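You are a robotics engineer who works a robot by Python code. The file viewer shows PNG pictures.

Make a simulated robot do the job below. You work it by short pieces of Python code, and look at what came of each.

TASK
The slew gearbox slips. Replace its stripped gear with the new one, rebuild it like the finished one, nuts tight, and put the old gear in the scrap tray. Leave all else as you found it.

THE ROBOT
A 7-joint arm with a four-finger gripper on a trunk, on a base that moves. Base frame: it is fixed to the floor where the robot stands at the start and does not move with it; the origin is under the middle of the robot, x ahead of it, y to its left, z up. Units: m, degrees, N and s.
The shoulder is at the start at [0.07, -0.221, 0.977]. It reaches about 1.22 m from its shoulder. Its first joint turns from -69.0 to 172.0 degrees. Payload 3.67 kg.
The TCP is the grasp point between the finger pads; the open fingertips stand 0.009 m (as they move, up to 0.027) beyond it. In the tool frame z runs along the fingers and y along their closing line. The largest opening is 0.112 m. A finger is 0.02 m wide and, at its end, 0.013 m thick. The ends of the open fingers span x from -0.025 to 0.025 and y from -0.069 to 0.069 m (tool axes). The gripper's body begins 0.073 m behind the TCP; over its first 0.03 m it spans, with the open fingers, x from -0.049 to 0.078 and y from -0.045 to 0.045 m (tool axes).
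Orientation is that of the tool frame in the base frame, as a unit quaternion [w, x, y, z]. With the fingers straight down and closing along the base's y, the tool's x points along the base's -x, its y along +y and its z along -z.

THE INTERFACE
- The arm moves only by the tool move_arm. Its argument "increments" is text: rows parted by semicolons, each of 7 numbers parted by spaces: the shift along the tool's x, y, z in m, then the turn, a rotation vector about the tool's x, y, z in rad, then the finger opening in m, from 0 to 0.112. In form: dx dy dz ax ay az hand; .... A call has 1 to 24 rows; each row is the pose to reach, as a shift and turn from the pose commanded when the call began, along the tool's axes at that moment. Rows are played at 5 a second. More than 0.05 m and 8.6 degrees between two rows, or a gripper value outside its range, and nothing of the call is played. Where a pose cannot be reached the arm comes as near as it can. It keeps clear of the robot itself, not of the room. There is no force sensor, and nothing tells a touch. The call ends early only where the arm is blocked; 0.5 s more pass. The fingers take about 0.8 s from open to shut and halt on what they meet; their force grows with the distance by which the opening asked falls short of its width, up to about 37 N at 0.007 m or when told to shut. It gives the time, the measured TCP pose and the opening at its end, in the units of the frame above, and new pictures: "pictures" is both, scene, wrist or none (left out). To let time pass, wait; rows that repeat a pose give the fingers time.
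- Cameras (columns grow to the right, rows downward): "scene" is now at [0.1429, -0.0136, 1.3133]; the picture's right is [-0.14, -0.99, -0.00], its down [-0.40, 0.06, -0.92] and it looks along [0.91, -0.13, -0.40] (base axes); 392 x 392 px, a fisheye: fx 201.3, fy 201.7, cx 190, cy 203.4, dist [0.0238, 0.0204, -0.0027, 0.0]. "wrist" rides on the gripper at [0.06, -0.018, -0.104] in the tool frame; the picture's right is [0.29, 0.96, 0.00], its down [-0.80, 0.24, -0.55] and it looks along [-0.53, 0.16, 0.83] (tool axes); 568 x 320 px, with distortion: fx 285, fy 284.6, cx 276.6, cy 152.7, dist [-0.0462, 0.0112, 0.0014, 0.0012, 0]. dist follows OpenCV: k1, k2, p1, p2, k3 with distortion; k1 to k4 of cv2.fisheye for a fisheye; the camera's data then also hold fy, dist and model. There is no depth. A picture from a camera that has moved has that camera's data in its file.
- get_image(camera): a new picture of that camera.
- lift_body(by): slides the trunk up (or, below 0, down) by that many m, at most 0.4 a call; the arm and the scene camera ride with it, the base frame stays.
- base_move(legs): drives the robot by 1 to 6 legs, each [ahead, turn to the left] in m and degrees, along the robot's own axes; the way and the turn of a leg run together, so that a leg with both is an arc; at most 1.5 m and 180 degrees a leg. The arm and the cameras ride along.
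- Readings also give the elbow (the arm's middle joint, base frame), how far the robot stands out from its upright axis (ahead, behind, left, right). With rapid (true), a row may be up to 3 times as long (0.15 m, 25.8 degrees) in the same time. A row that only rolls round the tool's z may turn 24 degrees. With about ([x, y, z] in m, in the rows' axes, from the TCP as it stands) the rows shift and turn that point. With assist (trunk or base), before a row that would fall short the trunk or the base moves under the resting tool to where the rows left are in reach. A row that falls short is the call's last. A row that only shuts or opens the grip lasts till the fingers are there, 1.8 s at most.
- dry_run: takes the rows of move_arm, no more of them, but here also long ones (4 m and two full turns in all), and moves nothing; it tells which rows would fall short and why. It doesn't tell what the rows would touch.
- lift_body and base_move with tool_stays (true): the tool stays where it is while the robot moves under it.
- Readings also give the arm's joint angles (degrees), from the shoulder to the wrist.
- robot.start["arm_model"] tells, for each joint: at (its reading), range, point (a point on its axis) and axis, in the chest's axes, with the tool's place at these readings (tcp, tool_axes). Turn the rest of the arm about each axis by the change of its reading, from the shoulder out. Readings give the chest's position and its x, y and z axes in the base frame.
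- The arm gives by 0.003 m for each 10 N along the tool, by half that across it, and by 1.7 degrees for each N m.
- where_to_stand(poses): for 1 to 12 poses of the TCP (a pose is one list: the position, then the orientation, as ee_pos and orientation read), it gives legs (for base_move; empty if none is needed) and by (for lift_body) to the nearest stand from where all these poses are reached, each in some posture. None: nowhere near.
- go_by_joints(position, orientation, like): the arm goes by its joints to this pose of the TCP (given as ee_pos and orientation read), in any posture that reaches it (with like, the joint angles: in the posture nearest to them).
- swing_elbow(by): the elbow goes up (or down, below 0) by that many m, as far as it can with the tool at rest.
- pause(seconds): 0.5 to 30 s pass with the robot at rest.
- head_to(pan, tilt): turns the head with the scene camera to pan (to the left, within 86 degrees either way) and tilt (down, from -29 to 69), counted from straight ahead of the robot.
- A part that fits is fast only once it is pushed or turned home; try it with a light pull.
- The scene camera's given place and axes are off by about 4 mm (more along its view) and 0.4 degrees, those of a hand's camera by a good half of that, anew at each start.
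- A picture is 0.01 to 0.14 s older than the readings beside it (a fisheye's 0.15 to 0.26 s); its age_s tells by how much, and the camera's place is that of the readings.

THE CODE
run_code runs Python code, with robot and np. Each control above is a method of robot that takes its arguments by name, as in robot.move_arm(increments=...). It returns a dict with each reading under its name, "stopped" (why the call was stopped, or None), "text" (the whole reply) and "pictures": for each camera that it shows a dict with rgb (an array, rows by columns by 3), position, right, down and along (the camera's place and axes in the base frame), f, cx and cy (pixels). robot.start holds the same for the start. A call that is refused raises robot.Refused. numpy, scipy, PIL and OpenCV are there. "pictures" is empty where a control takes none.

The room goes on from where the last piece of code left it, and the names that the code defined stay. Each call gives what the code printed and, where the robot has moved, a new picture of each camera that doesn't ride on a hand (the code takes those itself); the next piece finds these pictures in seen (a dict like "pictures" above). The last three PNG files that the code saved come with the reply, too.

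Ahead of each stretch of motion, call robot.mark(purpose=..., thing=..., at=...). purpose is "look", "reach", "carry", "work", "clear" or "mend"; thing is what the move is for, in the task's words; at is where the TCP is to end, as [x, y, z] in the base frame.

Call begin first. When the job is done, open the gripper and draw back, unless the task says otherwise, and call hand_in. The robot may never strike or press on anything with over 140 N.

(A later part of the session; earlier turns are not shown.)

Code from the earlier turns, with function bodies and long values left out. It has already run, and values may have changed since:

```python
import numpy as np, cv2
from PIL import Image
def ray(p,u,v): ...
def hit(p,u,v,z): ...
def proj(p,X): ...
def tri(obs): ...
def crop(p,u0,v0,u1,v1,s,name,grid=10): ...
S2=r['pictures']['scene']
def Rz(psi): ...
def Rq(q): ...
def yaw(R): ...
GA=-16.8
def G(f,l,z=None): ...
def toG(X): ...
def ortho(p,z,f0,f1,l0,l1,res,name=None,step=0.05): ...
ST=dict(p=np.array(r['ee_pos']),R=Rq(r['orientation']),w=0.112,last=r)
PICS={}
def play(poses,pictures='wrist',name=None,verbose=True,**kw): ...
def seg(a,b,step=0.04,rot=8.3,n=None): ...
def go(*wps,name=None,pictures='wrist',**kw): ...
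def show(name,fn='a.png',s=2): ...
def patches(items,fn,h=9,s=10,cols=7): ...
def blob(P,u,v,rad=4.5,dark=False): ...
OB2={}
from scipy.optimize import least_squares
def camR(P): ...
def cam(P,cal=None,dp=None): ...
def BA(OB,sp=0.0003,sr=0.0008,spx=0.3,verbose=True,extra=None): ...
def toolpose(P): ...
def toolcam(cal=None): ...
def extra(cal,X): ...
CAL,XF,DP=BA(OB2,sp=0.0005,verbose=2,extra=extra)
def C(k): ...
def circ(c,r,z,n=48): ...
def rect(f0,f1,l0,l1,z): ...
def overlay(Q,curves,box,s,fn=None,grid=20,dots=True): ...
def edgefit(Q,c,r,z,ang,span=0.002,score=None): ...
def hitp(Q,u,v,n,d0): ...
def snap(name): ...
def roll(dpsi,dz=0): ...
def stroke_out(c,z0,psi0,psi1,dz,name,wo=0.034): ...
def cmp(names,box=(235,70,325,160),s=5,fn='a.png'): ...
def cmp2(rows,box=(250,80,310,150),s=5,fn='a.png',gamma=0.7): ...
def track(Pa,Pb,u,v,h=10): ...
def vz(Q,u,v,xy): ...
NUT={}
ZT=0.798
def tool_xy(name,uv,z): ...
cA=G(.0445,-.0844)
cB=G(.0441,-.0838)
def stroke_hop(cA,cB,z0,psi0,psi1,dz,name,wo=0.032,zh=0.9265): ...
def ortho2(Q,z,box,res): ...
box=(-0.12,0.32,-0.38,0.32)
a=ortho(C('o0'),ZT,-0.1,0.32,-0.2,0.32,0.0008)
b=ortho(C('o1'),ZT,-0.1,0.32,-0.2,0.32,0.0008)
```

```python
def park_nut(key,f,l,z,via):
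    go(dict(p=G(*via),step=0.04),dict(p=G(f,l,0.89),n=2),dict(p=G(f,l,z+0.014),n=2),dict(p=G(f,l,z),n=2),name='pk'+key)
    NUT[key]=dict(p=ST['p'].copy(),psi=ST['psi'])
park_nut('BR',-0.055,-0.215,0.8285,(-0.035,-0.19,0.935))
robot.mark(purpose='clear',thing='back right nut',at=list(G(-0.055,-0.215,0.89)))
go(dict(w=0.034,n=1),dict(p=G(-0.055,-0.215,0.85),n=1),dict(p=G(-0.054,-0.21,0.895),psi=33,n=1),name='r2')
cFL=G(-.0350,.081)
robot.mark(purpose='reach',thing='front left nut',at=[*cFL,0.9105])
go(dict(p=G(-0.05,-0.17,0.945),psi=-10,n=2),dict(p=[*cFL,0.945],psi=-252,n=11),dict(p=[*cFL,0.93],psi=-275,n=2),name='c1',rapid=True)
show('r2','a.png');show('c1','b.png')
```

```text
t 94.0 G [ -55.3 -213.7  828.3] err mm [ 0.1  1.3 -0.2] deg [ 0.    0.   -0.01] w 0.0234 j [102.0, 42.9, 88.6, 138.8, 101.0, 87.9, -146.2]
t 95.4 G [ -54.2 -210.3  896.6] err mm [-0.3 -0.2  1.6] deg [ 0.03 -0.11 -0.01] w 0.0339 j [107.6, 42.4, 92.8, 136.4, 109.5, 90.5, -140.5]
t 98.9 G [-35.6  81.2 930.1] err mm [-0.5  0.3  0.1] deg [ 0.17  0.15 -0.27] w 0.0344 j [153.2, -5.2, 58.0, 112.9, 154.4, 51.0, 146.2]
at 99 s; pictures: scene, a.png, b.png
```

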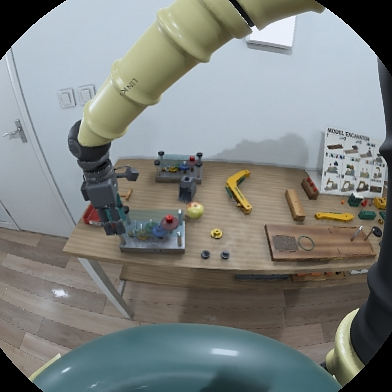

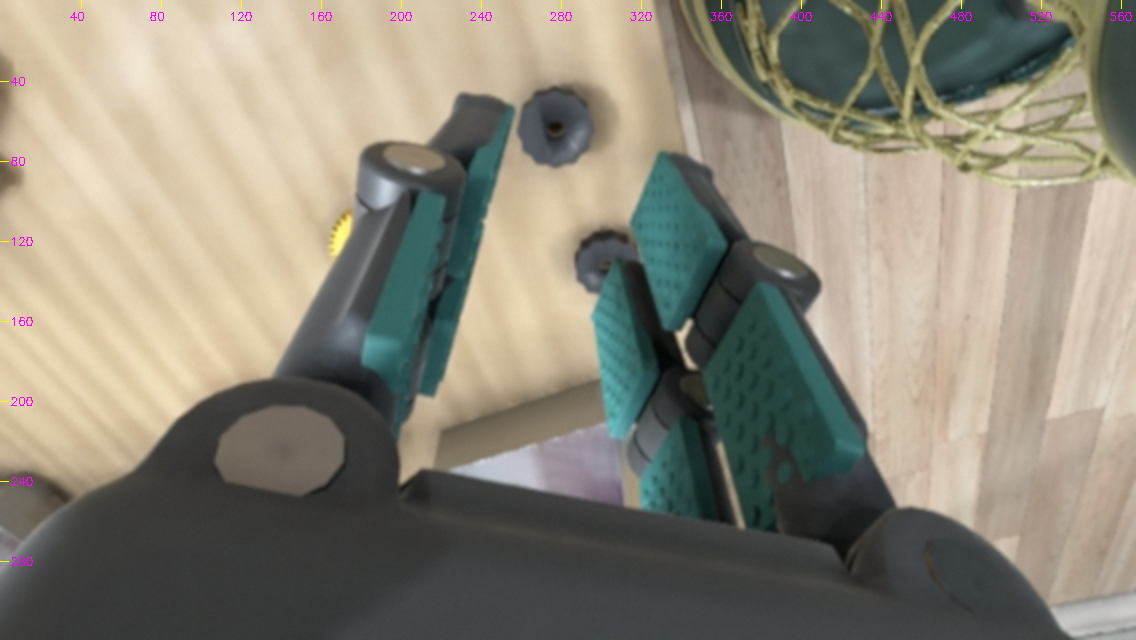

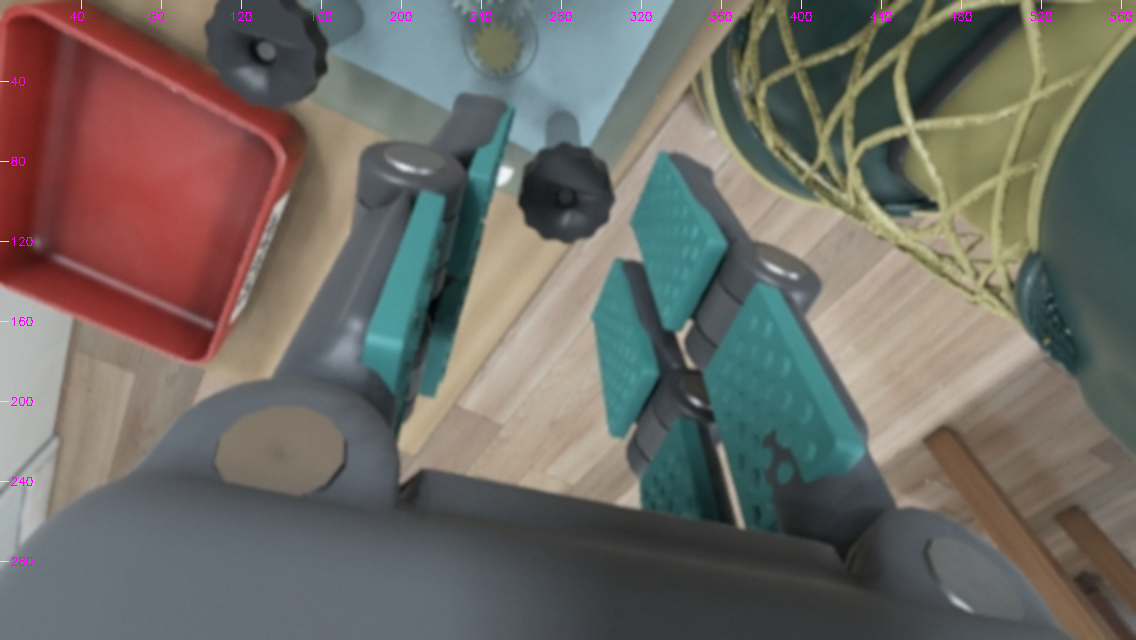

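```python
def radial_edges(P,u,v,r0,r1,n=72,fn=None):
    g=P['rgb'].astype(np.float32).mean(2) if fn is None else fn(P['rgb'].astype(np.float32))
    g=cv2.GaussianBlur(g,(0,0),0.6)
    a=np.linspace(0,2*np.pi,n,endpoint=False);rs=np.arange(r0,r1,0.2)
    X=(u+np.outer(np.cos(a),rs)).astype(np.float32);Y=(v+np.outer(np.sin(a),rs)).astype(np.float32)
    S=cv2.remap(g,X,Y,cv2.INTER_LINEAR,borderMode=cv2.BORDER_REPLICATE)
    from scipy.ndimage import gaussian_filter1d
    D=gaussian_filter1d(S,3,axis=1,order=1);i=D.argmax(1)
    return np.stack([u+np.cos(a)*rs[i],v+np.sin(a)*rs[i]],1),D.max(1)
def fitcirc(pts,w=None):
    x0=[*pts.mean(0),np.linalg.norm(pts-pts.mean(0),axis=1).mean()]
    s=least_squares(lambda x:np.linalg.norm(pts-x[:2],axis=1)-x[2],x0,loss='cauchy',f_scale=0.8)
    return s.x
def nutsil(P,u,v,r):
    for it in range(3):
        pts,st=radial_edges(P,u,v,r*0.78,r*1.22); u,v,r=fitcirc(pts[st>0.25*np.median(st)])
    return np.array([u,v,r]),pts
for k,s in(('n1',OB2['n1']['FR']),('b1',(281.7,99.54)),('c1',(282.7,97.5))):
    c,pts=nutsil(PICS[k],s[0],s[1],24);print(k,c,c[:2]-s)
patches([(PICS['c1'],'c1',c[:2]+[0,1.5])],'a.png',h=28,s=8,cols=1)
```

```text
n1 [278.6445  97.5023  24.2252] [ 0.0072 -1.444 ]
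b1 [281.7611  98.1774  24.145 ] [ 0.0611 -1.3626]
c1 [282.6169  96.2167  24.23  ] [-0.0831 -1.2833]
at 99 s; pictures: a.png
```

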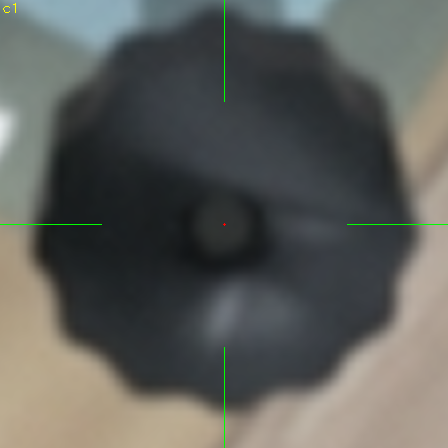

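```python
def nut_offset(name,ztop,guess=None):
    Q=cam(PICS[name]); g=proj(Q,[*(Q['tp'][:2] if guess is None else guess),ztop])[0]
    rr=285*0.0125/np.linalg.norm(Q['position']-[*Q['tp'][:2],ztop])*1.06
    c,_=nutsil(PICS[name],g[0],g[1]-1.4,rr)
    d,X=tool_xy(name,c[:2]+[0,1.4],ztop)
    print(name,'sil',c.round(1),'tool',(d*1000).round(1),'G',(toG(X)*1000).round(1))
    return d,X
def centred(name,ztop):
    d,X=nut_offset(name,ztop)
    return (ST['p']+ST['R']@[d[0]+0.0004,d[1]-0.0002,0])[:2]
def grip_info(name):
    c,_=nutsil(PICS[name],279.5,116.5,26.5); return c.round(1)
def unscrew(key,c,psi0,psi1,nm):
    go(dict(p=[*c,0.9103],w=0.034,n=2),dict(w=0.012,n=1),name=nm+'0a')
    robot.mark(purpose='work',thing=key,at=[*c,0.915])
    go(dict(p=[*c,0.9113],psi=ST['psi']+300,n=13),name=nm+'0b')
    print(grip_info(nm+'0a'),grip_info(nm+'0b'))
c=centred('c1',0.890)
unscrew('front left nut',c,-275,25,'c')
for i in(1,2):
    stroke_out(c,0.9103+0.0008*i,-275,25,0.001,'c%d'%i); print(grip_info('c%da'%i),grip_info('c%db'%i))
cmp2([['c0a','c1a','c2a'],['c0b','c1b','c2b']],box=(245,75,315,150),s=6,gamma=0.6)
print(grip_info('n2'),grip_info('n7a'),grip_info('n8a'))
```

```text
c1 sil [282.6  96.2  24.2] tool [ 2.5  1.8 39.7] G [-36.8  78.7 890. ]
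t 100.2 G [-37.9  78.3 910.5] err mm [-1.8  0.9  0.2] deg [ 0.09  0.24 -0.11] w 0.0233 j [150.3, -4.6, 58.8, 114.1, 150.0, 49.9, 149.7]
t 103.3 G [-35.9  80.2 910.9] err mm [ 0.7  2.2 -0.4] deg [-0.02  0.11  0.18] w 0.0227 j [103.9, 6.0, 97.0, 113.9, 106.1, 91.8, -117.9]
[278.  117.   26.9] [278.1 116.7  26.9]
t 107.2 G [-36.4  78.4 910.5] err mm [-0.3  0.6 -0.6] deg [0.17 0.15 0.22] w 0.0234 j [149.2, -3.8, 59.7, 114.1, 148.1, 50.7, 151.0]
t 110.3 G [-36.2  79.6 911.6] err mm [ 0.3  1.7 -0.5] deg [0.   0.   0.29] w 0.0234 j [103.6, 5.9, 97.5, 113.9, 106.0, 92.4, -117.8]
[278.1 116.3  26.9] [278.1 116.3  26.8]
t 114.2 G [-36.1  78.  912.5] err mm [-0.1  0.1  0.6] deg [ 0.25  0.23 -0.27] w 0.0239 j [148.5, -3.4, 60.2, 114.0, 147.2, 51.4, 152.1]
t 117.2 G [-36.3  78.4 912. ] err mm [-0.2  0.6 -0.9] deg [-0.05  0.22  0.07] w 0.0235 j [103.3, 5.8, 97.9, 113.8, 106.0, 93.0, -117.5]
[278.1 117.6  26.6] [277.9 117.1  26.5]
[278.2 116.9  26.9] [278.7 113.5  27. ] [277.8 116.9  27. ]
at 117 s; pictures: scene, a.png
```

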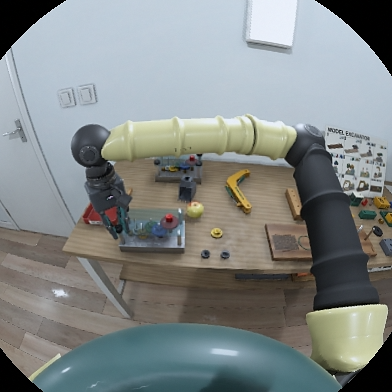

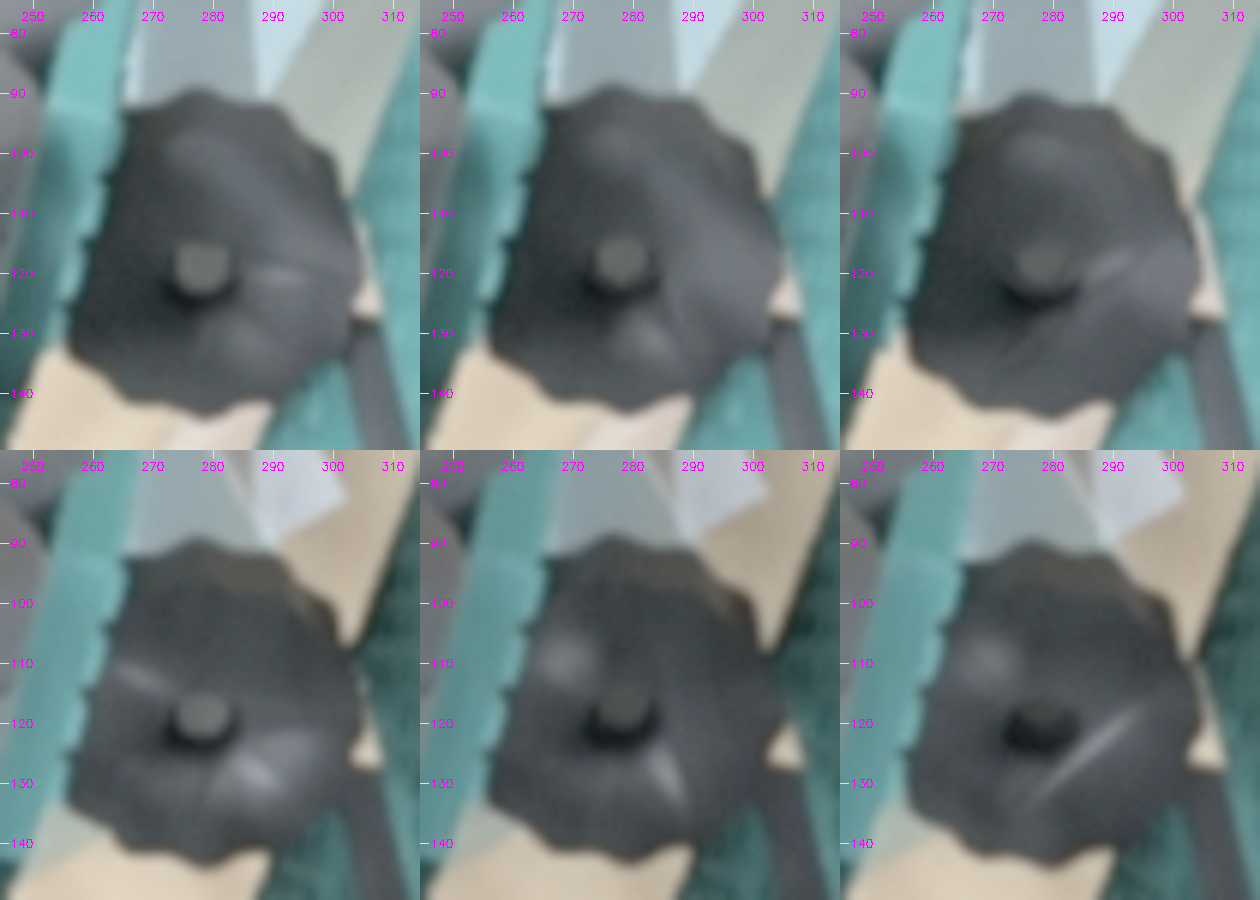

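```python
stroke_out(c,0.9128,-275,25,0.001,'c3')
stroke_out(c,0.9136,-275,30,0.0032,'c4')
print([grip_info(k) for k in('c3a','c3b','c4a','c4b')],[round(toolpose(PICS[k])[0][2]*1000,1) for k in('c3a','c3b','c4a','c4b')])
cmp2([['c3a','c4a'],['c3b','c4b']],box=(245,75,315,150),s=6,gamma=0.6)
```

```text
t 121.4 G [-35.2  78.4 913.9] err mm [0.9 0.2 1.1] deg [ 0.32 -0.01  0.06] w 0.023 j [147.7, -2.8, 61.0, 113.9, 145.9, 52.0, 152.9]
t 124.5 G [-36.5  78.3 915.5] err mm [-0.4  0.5  1.7] deg [0.22 0.05 0.18] w 0.023 j [102.6, 5.8, 98.3, 114.0, 105.5, 93.3, -117.5]
t 128.4 G [-36.7  78.4 913. ] err mm [-0.6  0.7 -0.6] deg [0.1  0.4  0.06] w 0.023 j [146.8, -2.5, 61.7, 113.8, 144.8, 53.0, 153.9]
t 131.5 G [-36.3  77.5 917.7] err mm [-0.4 -0.3  0.9] deg [0.05 0.25 0.13] w 0.023 j [102.0, 5.6, 99.3, 113.7, 105.5, 94.6, -122.3]
[array([278.1, 115.5,  26.5]), array([278. , 115.3,  26.5]), array([278.2, 116.3,  26.7]), array([278.1, 116.2,  26.7])] [np.float64(913.4), np.float64(914.6), np.float64(913.3), np.float64(918.3)]
at 131 s; pictures: scene, a.png
```

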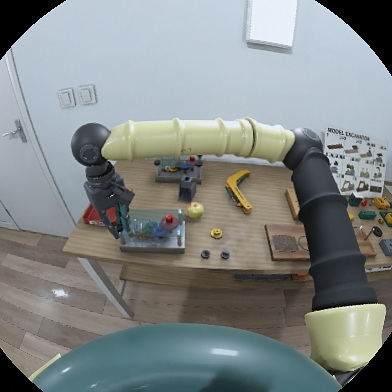

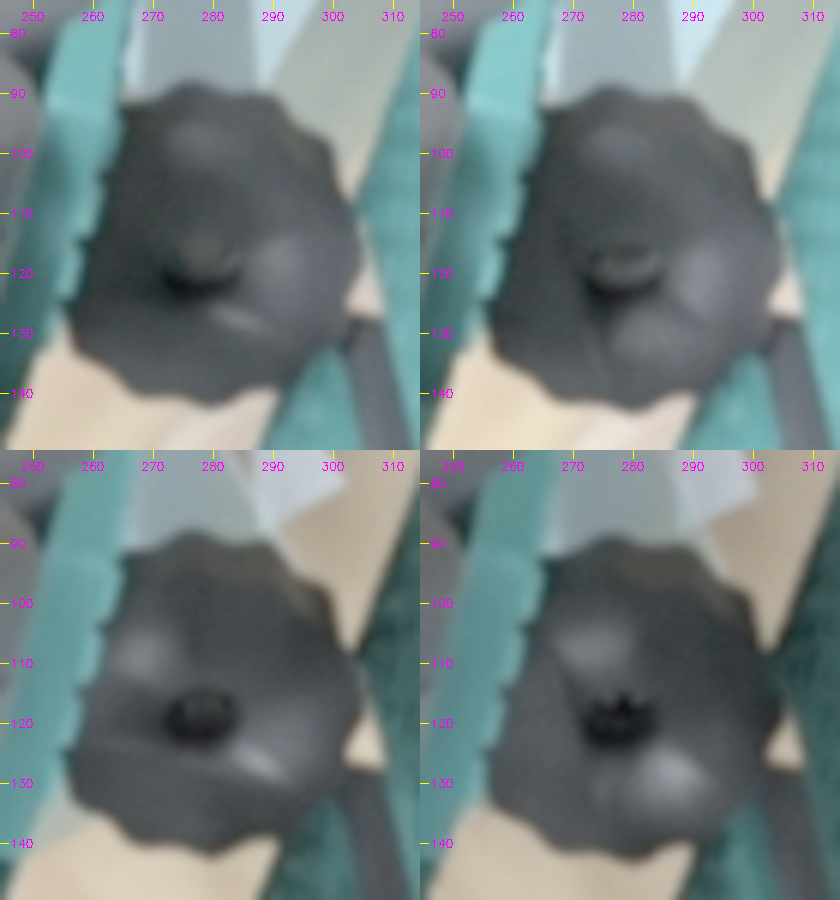

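```python
robot.mark(purpose='carry',thing='front left nut',at=list(G(-0.02,0.18,0.828)))
o=go(dict(p=ST['p']+[0,0,0.005],n=1),dict(p=ST['p']+[0,0,0.018],n=1))
assert o['ee_pos'][2]>ST['p'][2]-0.003
park_nut('FL',-0.02,0.18,0.8278,(-0.024,0.155,0.932))
robot.mark(purpose='clear',thing='front left nut',at=list(G(-0.02,0.18,0.89)))
go(dict(w=0.034,n=1),dict(p=G(-0.02,0.18,0.85),n=1),dict(p=G(-0.018,0.177,0.895),psi=23,n=1),name='r3')
cBL=G(.0435,.0790)
robot.mark(purpose='reach',thing='back left nut',at=[*cBL,0.9105])
go(dict(p=G(-0.012,0.165,0.945),psi=-20,n=2),dict(p=[*cBL,0.945],psi=-247,n=10),dict(p=[*cBL,0.93],psi=-270,n=2),name='d1',rapid=True)
show('r3','a.png');show('d1','b.png')
c=centred('d1',0.890)
```

```text
t 132.3 G [-36.   79.3 935.9] err mm [0.3 1.3 1.1] deg [-0.06  0.22  0.13] w 0.023 j [103.2, 5.6, 100.4, 112.9, 107.1, 95.4, -122.5]
t 134.1 G [-20.1 182.2 829.3] err mm [0.5 2.1 1.5] deg [-0.09  0.33  0.13] w 0.023 j [98.5, -5.3, 91.8, 103.5, 98.7, 89.1, -123.0]
t 135.4 G [-17.5 176.  897.1] err mm [ 0.2 -1.   2.1] deg [ 0.18  0.27 -0.04] w 0.034 j [102.1, -4.6, 96.4, 102.3, 103.1, 92.5, -116.8]
t 138.7 G [ 44.2  79.4 929.3] err mm [ 0.8  0.1 -0.7] deg [ 0.08  0.08 -0.  ] w 0.034 j [142.2, -1.9, 59.8, 104.5, 143.0, 58.8, 143.6]
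d1 sil [279.7  98.9  24.1] tool [ 0.2  0.9 40.4] G [ 44.4  79.7 890. ]
at 139 s; pictures: scene, a.png, b.png
```

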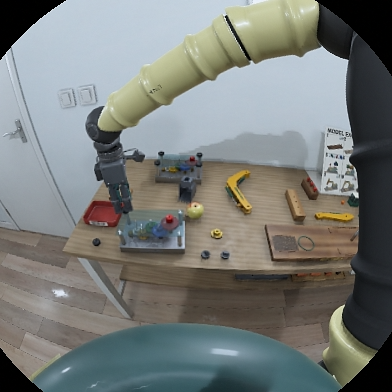

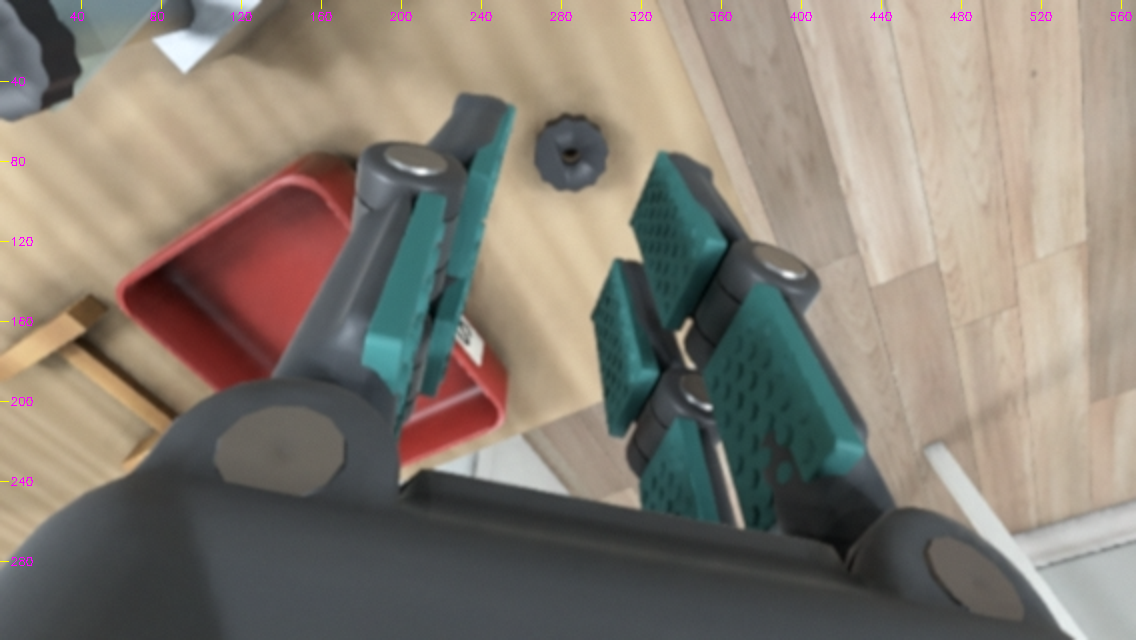

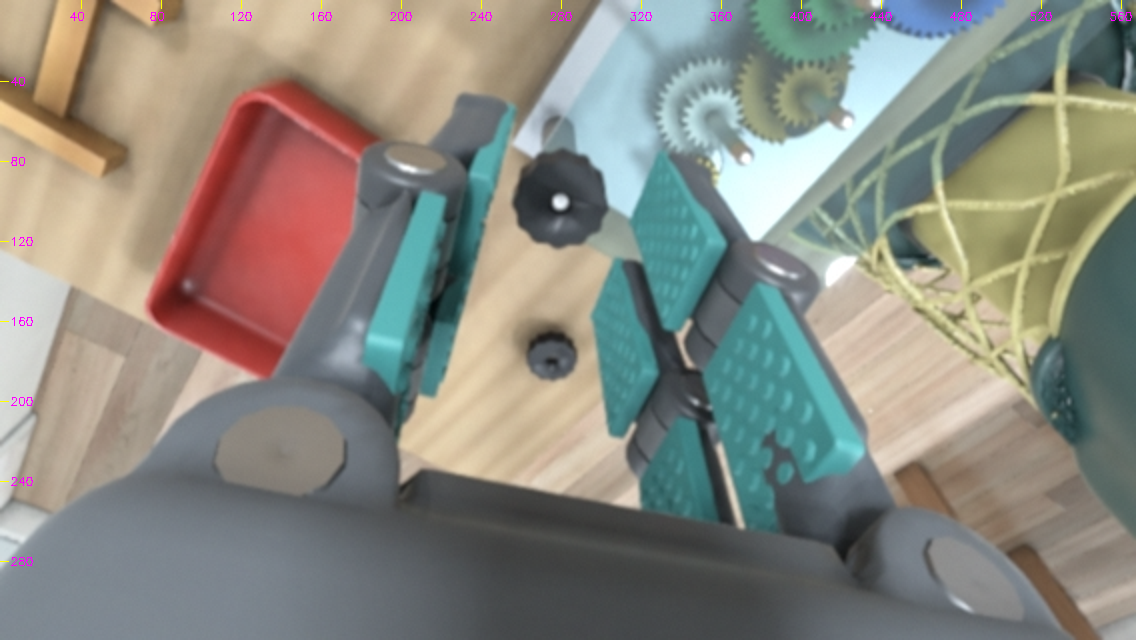

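```python
unscrew('back left nut',c,-270,30,'d')
for i in(1,2,3):
    stroke_out(c,0.9103+0.00083*i,-270,30,0.001,'d%d'%i); g=grip_info('d%da'%i); print(g,grip_info('d%db'%i))
    assert abs(g[1]-116.7)<3.5
stroke_out(c,0.9136,-270,35,0.0032,'d4')
print([grip_info(k) for k in('d4a','d4b')],[round(toolpose(PICS[k])[0][2]*1000,1) for k in('d3a','d3b','d4a','d4b')])
cmp2([['d0a','d3a','d4a'],['d0b','d3b','d4b']],box=(245,75,315,150),s=6,gamma=0.6)
```

```text
t 140.2 G [ 42.9  79.7 910.3] err mm [0.3 1.5 0. ] deg [0.08 0.08 0.16] w 0.0229 j [141.4, -2.6, 58.9, 105.5, 142.0, 56.7, 144.2]
t 143.3 G [ 44.5  79.8 910.8] err mm [ 1.9  1.1 -0.5] deg [0.   0.   0.02] w 0.0229 j [102.6, 6.5, 95.6, 105.5, 104.0, 93.3, -131.8]
[277.9 116.7  27.1] [278.  116.8  27. ]
t 147.2 G [ 43.   78.9 911. ] err mm [ 0.2  0.7 -0.1] deg [ 0.41  0.08 -0.16] w 0.0231 j [140.6, -1.9, 59.7, 105.5, 141.1, 57.3, 145.4]
t 150.2 G [ 43.7  78.6 911.1] err mm [ 0.7  0.2 -1. ] deg [0.11 0.03 0.02] w 0.0231 j [102.3, 6.6, 96.0, 105.6, 103.9, 93.6, -131.7]
[278.3 116.6  26.8] [277.8 116.4  26.8]
t 154.2 G [ 43.6  78.9 910.8] err mm [ 0.7  0.5 -1.2] deg [-0.    0.32 -0.16] w 0.0228 j [140.0, -1.6, 60.4, 105.3, 140.2, 58.3, 145.9]
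t 157.2 G [ 43.4  78.8 911.5] err mm [ 0.5  0.5 -1.5] deg [0.19 0.17 0.02] w 0.0228 j [102.1, 6.5, 96.5, 105.5, 103.8, 94.0, -131.7]
[278.3 116.5  26.9] [278.  116.6  27. ]
t 161.6 G [ 42.9  79.8 914.3] err mm [0.3 1.6 1.5] deg [ 0.24 -0.08 -0.24] w 0.0232 j [139.4, -1.0, 61.2, 105.6, 138.7, 58.7, 147.1]
t 164.7 G [ 43.2  79.1 914.2] err mm [0.4 0.8 0.4] deg [ 0.14 -0.08  0.13] w 0.0232 j [101.7, 6.5, 96.8, 105.5, 103.4, 94.5, -131.7]
[278.  115.9  26.7] [277.9 115.7  26.7]
t 168.7 G [ 43.2  79.6 912.9] err mm [ 0.6  1.3 -0.7] deg [ 0.16  0.16 -0.08] w 0.0227 j [138.2, -0.5, 62.0, 105.3, 137.8, 59.7, 147.7]
t 171.9 G [ 42.3  79.5 915.1] err mm [-0.3  1.5 -1.7] deg [0.29 0.21 0.17] w 0.0227 j [101.3, 6.4, 97.6, 105.3, 103.5, 95.3, -136.6]
[array([278.2, 116.5,  26.9]), array([277.9, 116.5,  27. ])] [np.float64(914.3), np.float64(914.7), np.float64(913.3), np.float64(916.5)]
at 172 s; pictures: scene, a.png
```

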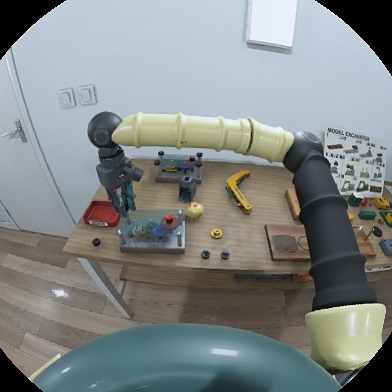

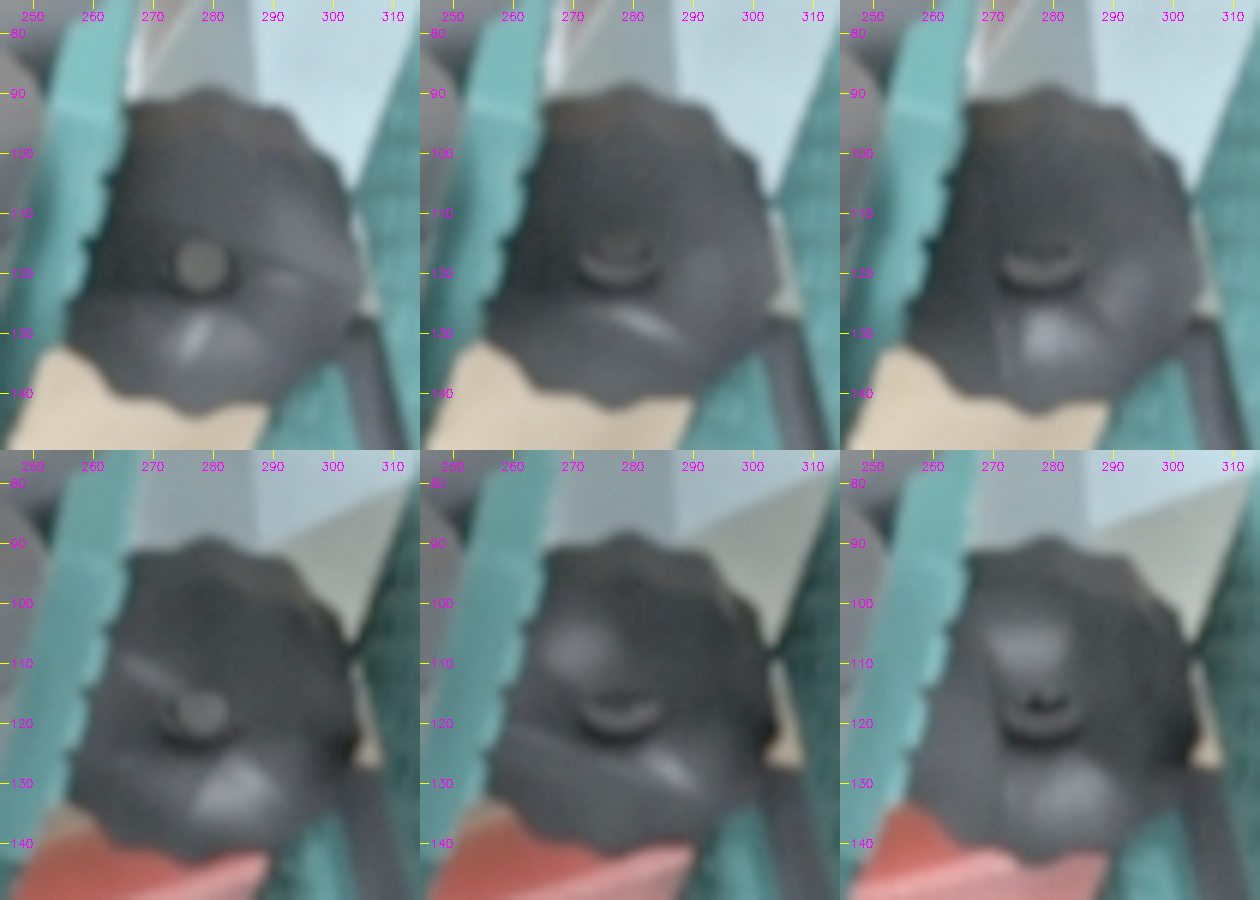

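```python
robot.mark(purpose='carry',thing='back left nut',at=list(G(-0.015,0.238,0.828)))
o=go(dict(p=ST['p']+[0,0,0.005],n=1))
assert o['ee_pos'][2]>ST['p'][2]-0.0035
go(dict(p=ST['p']+[0,0,0.018],n=1),dict(p=G(0.02,0.15,0.945),n=2),name='d6')
park_nut('BL',-0.015,0.238,0.8275,(-0.008,0.22,0.93))
show('d6','a.png')
crop(PICS['o0'],230,185,320,250,10,'b.png');crop(PICS['r3'],0,130,110,250,8,'c.png')
```

```text
t 172.5 G [ 42.9  78.7 921. ] err mm [ 0.   0.5 -0.8] deg [0.4  0.25 0.02] w 0.0227 j [101.6, 6.4, 97.9, 105.1, 103.9, 95.4, -136.7]
t 173.6 G [ 21.7 151.1 944.7] err mm [ 2.   0.6 -0.3] deg [-0.03  0.11  0.02] w 0.0227 j [104.0, -1.8, 99.0, 99.1, 105.3, 96.0, -134.0]
t 175.6 G [-15.8 239.6 828.5] err mm [-0.3  1.7  1. ] deg [0.11 0.03 0.02] w 0.0227 j [98.6, -11.6, 91.4, 95.9, 98.5, 88.8, -129.4]
at 176 s; pictures: scene, a.png, b.png, c.png
```

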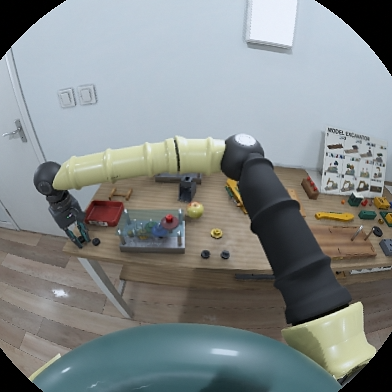

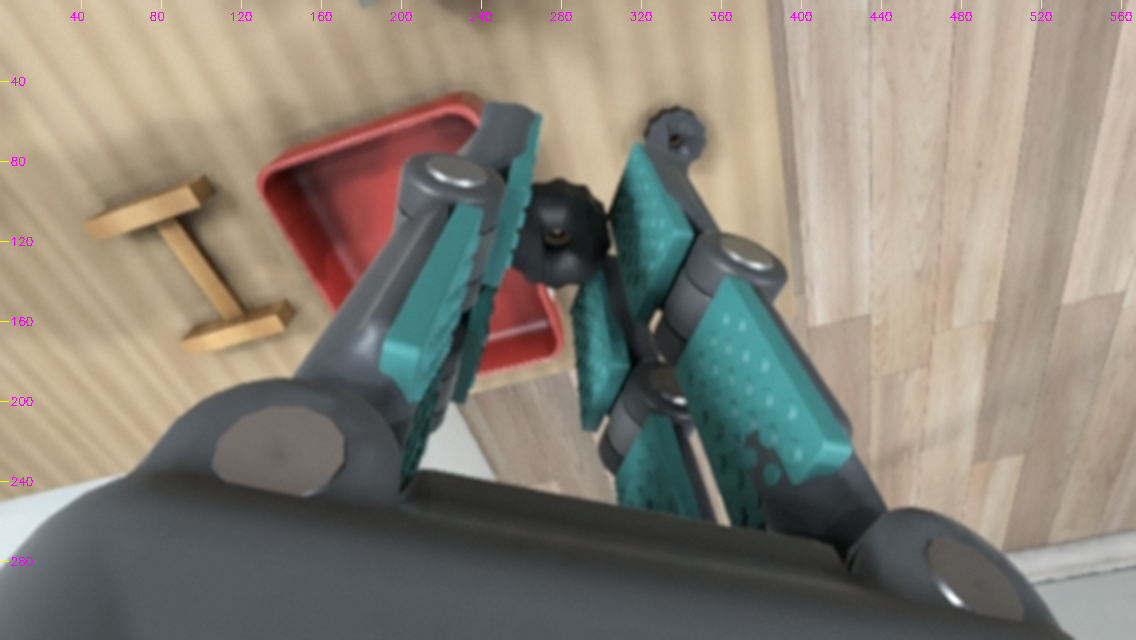

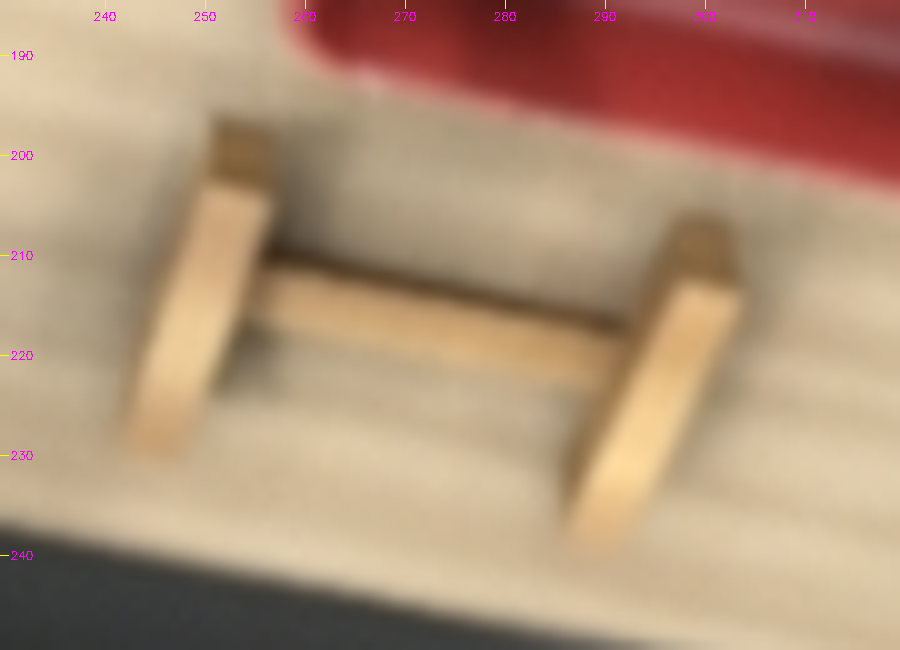

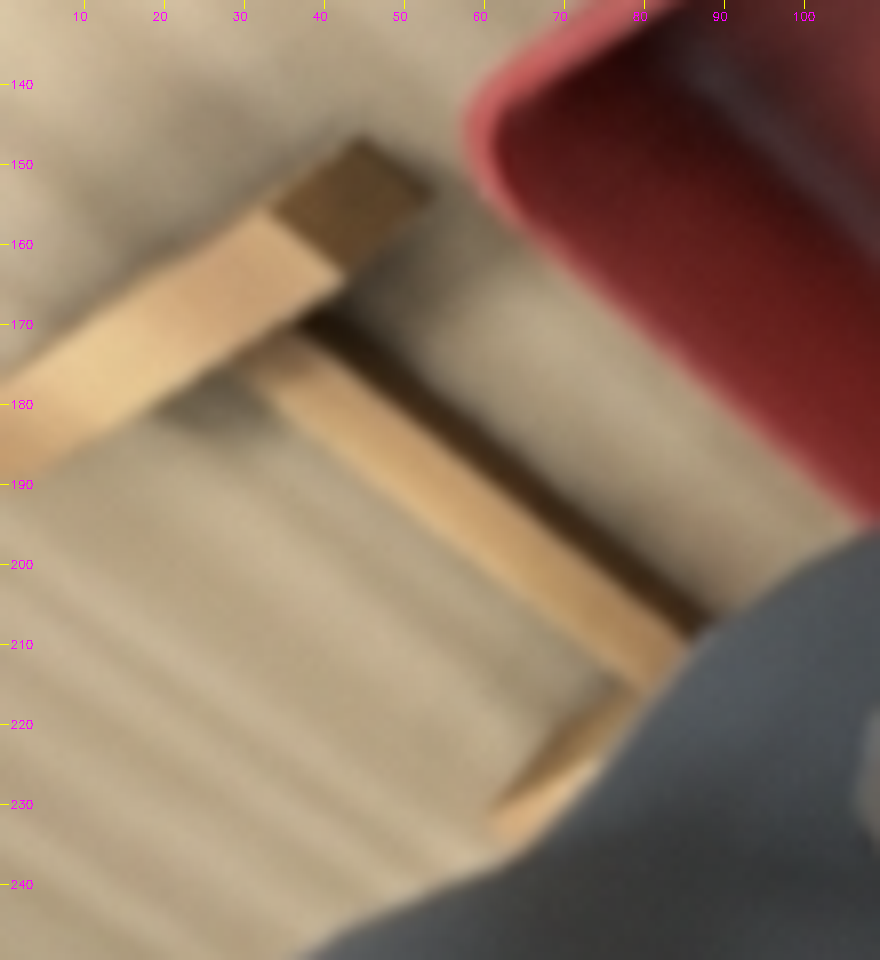

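```python
crop(PICS['d6'],30,70,160,190,8,'a.png')
Q0,Q3,Q6,Qd=C('o0'),cam(PICS['r3']),cam(PICS['d6']),cam(PICS['d1'])
for o in ([(Q0,250,203),(Q3,32.5,155.3)],[(Q0,257,204.5),(Q3,43,164.3)],[(Q0,250.8,196),(Q3,44.7,146.5)],[(Q0,257.3,197),(Q3,54,154)]):
    X,e=tri(o);print(toG(X)*1000,e)
for z in(.813,.817):
    print(z,[(toG(hit(Q0,*uv,z))[:2]*1000).round(1) for uv in[(250,203),(257,204.5),(242,229.5),(248,230.7),(297,212.5),(304,213.7),(286,238),(292,239.5)]])
a=ortho(Q0,0.826,0.03,0.28,0.08,0.29,0.0005,step=0.02);b=ortho(Q6,0.826,0.03,0.28,0.08,0.29,0.0005,step=0.02);c_=ortho(cam(PICS['c1']),0.826,0.03,0.28,0.08,0.29,0.0005,step=0.02)
Image.fromarray(np.hstack([a,b,c_])).save('b.png')
```

```text
[185.0327 119.9975 812.6218] [array([-0.1, -0.1]), array([0.1, 0.3])]
[184.9948 130.2236 813.5651] [array([-0.2, -0.1]), array([0.2, 0.3])]
[184.3672 120.3565 798.7659] [array([0.1, 0.1]), array([-0.1, -0.2])]
[182.1666 129.6803 801.0206] [array([-0., -0.]), array([0. , 0.1])]
0.813 [array([184.8, 120.2]), array([185.7, 130.5]), array([243.3, 116.5]), array([244.1, 126.1]), array([189.9, 191.2]), array([190.2, 202. ]), array([249. , 187.9]), array([250.6, 198.1])]
0.817 [array([180.9, 119.9]), array([181.8, 130.1]), array([238.6, 116.3]), array([239.4, 125.7]), array([185.9, 189.9]), array([186.3, 200.6]), array([244.3, 186.7]), array([245.9, 196.8])]
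at 176 s; pictures: a.png, b.png
```

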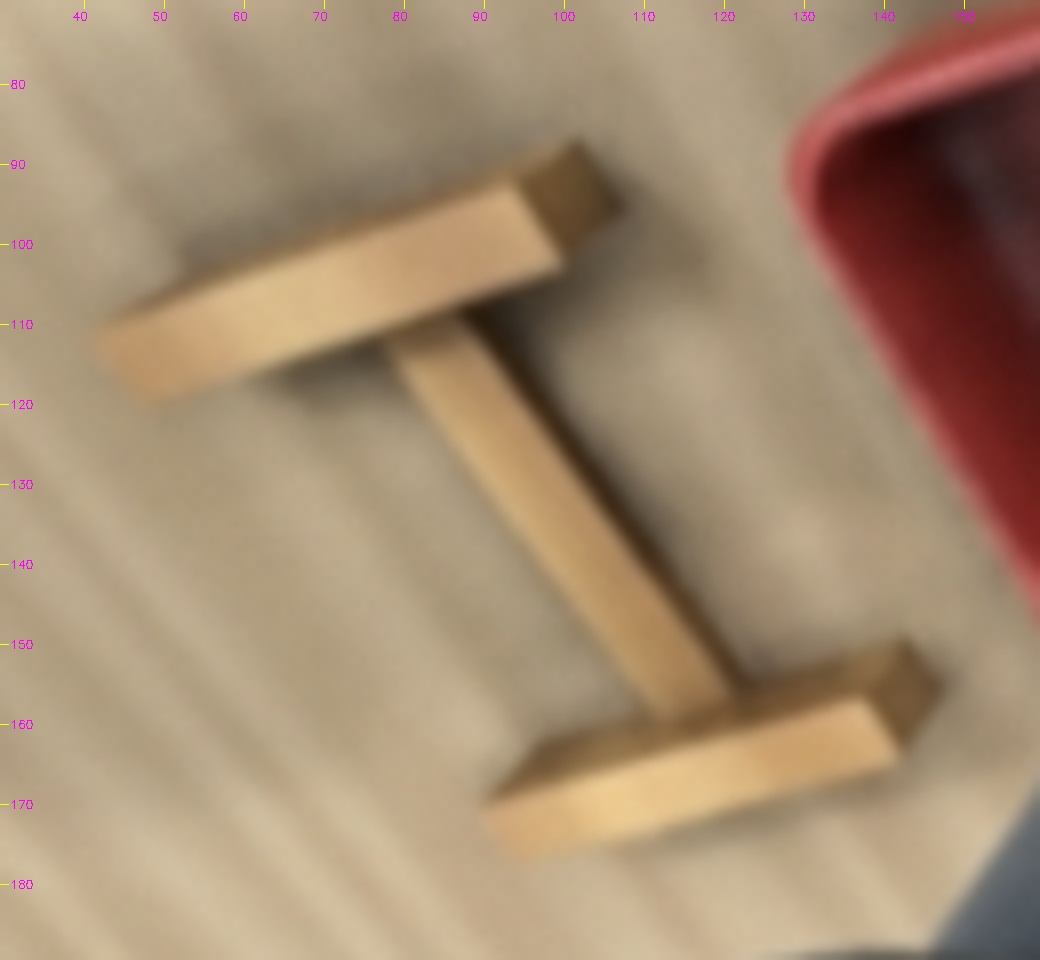

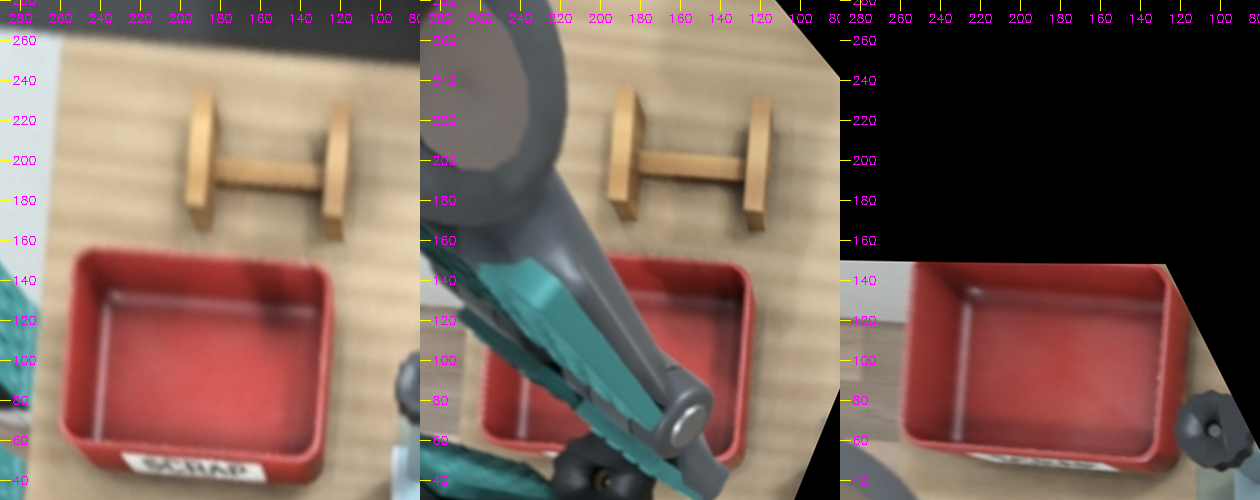

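```python
robot.mark(purpose='clear',thing='back left nut',at=list(G(-0.015,0.238,0.89)))
go(dict(w=0.034,n=1),dict(p=G(-0.015,0.238,0.85),n=1),dict(p=G(-0.014,0.232,0.895),psi=28,n=1),name='r4')
robot.mark(purpose='reach',thing='cover',at=list(G(0.004,-0.002,0.885)))
go(dict(p=G(-0.01,0.20,0.945),psi=5,w=0.05,n=2),dict(p=G(0.004,0.01,0.945),psi=-95,w=0.112,n=6),dict(p=G(0.004,-0.002,0.92),psi=-106.8,n=2),name='e1',rapid=True)
show('r4','a.png');show('e1','b.png')
```

```text
t 177.0 G [-14.1 231.7 895.1] err mm [-0.2 -0.2  0.1] deg [ 0.11  0.03 -0.09] w 0.0337 j [102.8, -10.6, 95.5, 95.1, 102.9, 91.8, -123.3]
t 179.5 G [  3.7  -2.1 919.4] err mm [-0.4 -0.  -0.6] deg [ 0.09  0.07 -0.03] w 0.1122 j [117.1, 15.7, 84.2, 116.6, 114.4, 80.4, 2.7]
at 179 s; pictures: scene, a.png, b.png
```

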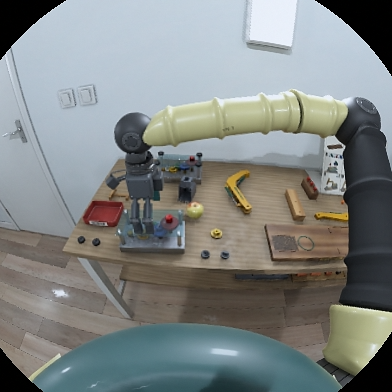

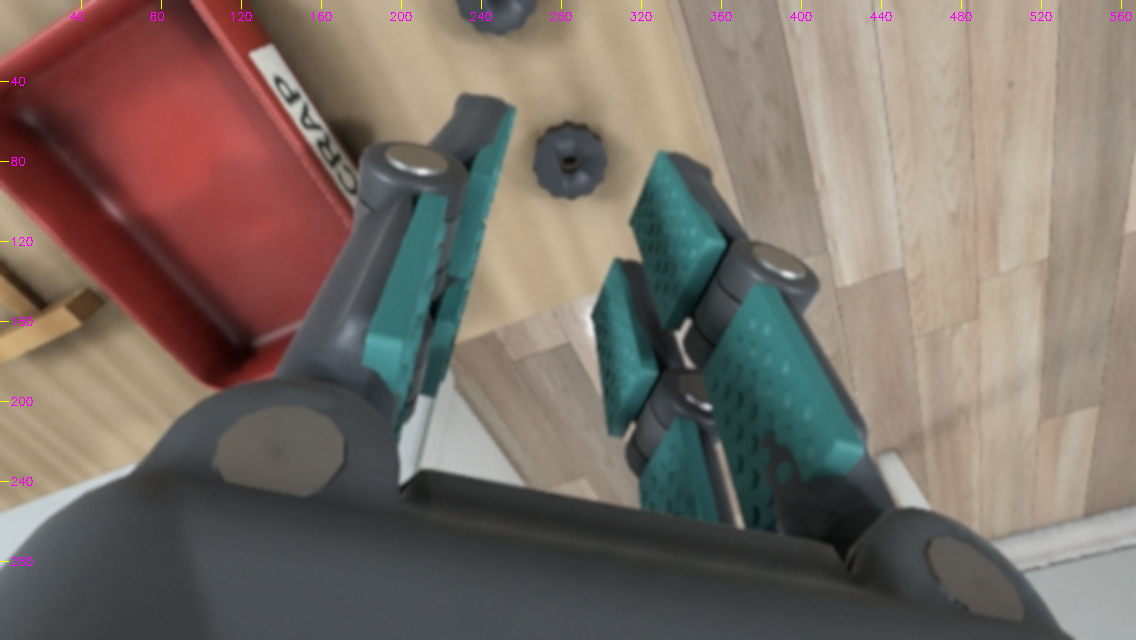

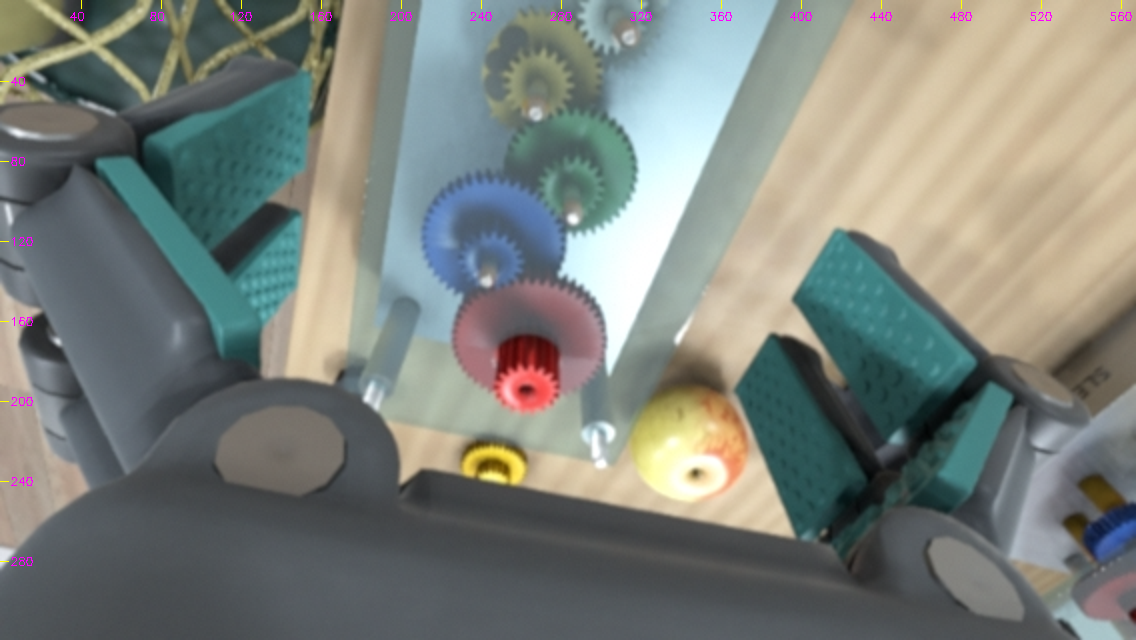

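```python
def tortho(P,zt,x0,x1,y0,y1,res,fn=None,step=0.01):
    """view in the tool frame at tool depth zt: x up, y right"""
    T=toolcam();xs=np.arange(x1,x0,-res);ys=np.arange(y0,y1,res)
    X,Y=np.meshgrid(xs,ys,indexing='ij')
    uv=proj(T,np.stack([X,Y,np.full_like(X,zt)],-1).reshape(-1,3)).reshape(X.shape+(2,)).astype(np.float32)
    a=cv2.remap(P['rgb'],uv[...,0],uv[...,1],cv2.INTER_CUBIC);raw=a.copy()
    for x in np.arange(np.ceil(x0/step),x1/step)*step:
        r_=int(round((x1-x)/res)); cv2.line(a,(0,r_),(10,r_),(255,255,0),1); cv2.putText(a,'%.0f'%(x*1000),(12,r_+4),0,.4,(255,0,255),1)
    for y in np.arange(np.ceil(y0/step),y1/step)*step:
        c_=int(round((y-y0)/res)); cv2.line(a,(c_,0),(c_,10),(255,255,0),1); cv2.putText(a,'%.0f'%(y*1000),(c_-12,22),0,.4,(255,0,255),1)
    if fn: Image.fromarray(a).save(fn)
    return a,raw,xs,ys
# gearbox model in its own frame (f,l,z), origin in the middle of the studs
MB={k:toG(XF[k])-[0.00415,-0.0008,0] for k in('W','Y','Gn','B','Rh')}
MB.update(FL=np.array([-.040,.082,.890]),FR=np.array([-.040,-.082,.890]),BL=np.array([.040,.082,.890]),BR=np.array([.040,-.082,.890]))
GB=np.array([0.0040,-0.0022,0.0])   # f,l,angle(deg) of the gearbox in G
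def BW(m,gb=None):
    gb=GB if gb is None else gb;m=np.atleast_2d(np.array(m,float));c,s=np.cos(np.radians(gb[2])),np.sin(np.radians(gb[2]))
    o=np.array([G(gb[0]+c*a-s*b,gb[1]+s*a+c*b,z) for a,b,z in m]);return o if len(o)>1 else o[0]
def findpts(name,keys,rad=5,maxd=4):
    Q=cam(PICS[name]);D={}
    for k in keys:
        g=proj(Q,BW(MB[k]))[0]
        if not(4<g[0]<564 and 4<g[1]<316): continue
        q=blob(PICS[name],*g,rad=rad+1.5,dark=k=='Rh');q=blob(PICS[name],*q,rad=rad,dark=k=='Rh')
        if np.hypot(*(np.array(q)-g))<maxd: D[k]=q
    return D
def fitgb(name,D,sz=0.0007,sr=0.0015):
    P=PICS[name];ks=list(D);uv=np.array([D[k] for k in ks])
    def res(x):
        Q=cam(P,dp=np.array([0,0,x[3],x[4],x[5],0]))
        return np.concatenate([(proj(Q,BW([MB[k] for k in ks],x[:3]*[1,1,100]))-uv).ravel()/0.3,[x[3]/sz,x[4]/sr,x[5]/sr,(x[2]*100-GB[2])/2]])
    s=least_squares(res,[GB[0],GB[1],GB[2]/100,0,0,0],x_scale=0.001,loss='soft_l1',f_scale=2);x=s.x
    gb=x[:3]*[1,1,100];dp=np.array([0,0,x[3],x[4],x[5],0]);DP[name]=dp
    Q=cam(P,dp=dp)
    print(name,'gb',(gb*[1000,1000,1]).round(2),'dz %.2f'%(x[3]*1000),'tilt',np.degrees(x[4:]).round(2),dict(zip(ks,(res(x)[:2*len(ks)]*.3).reshape(-1,2).round(1).tolist())))
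    return gb,Q
def intool(Q,X): return (np.atleast_2d(X)-Q['tp'])@Q['tR']
D=findpts('e1',['W','Y','Gn','B','Rh','BR'])
patches([(PICS['e1'],k,uv) for k,uv in D.items()],'b.png')
gb,Q=fitgb('e1',D)
print(intool(Q,BW([0,0,.880],gb))*1000,yaw(Q['tR'])-GA-gb[2])
tortho(PICS['e1'],Q['tp'][2]-0.880,-0.11,0.06,-0.065,0.065,0.00015,'a.png');
```

```text
e1 gb [ 3.51 -3.    0.02] dz -0.33 tilt [-0.04 -0.02] {'W': [-0.1, 0.3], 'Y': [0.0, -0.1], 'Gn': [-0.1, -0.1], 'B': [-0.2, -0.2], 'Rh': [0.3, -0.6], 'BR': [0.1, 2.9]}
[[-1.2786  0.0112 39.221 ]] -90.21615888003677
at 179 s; pictures: b.png, a.png
```

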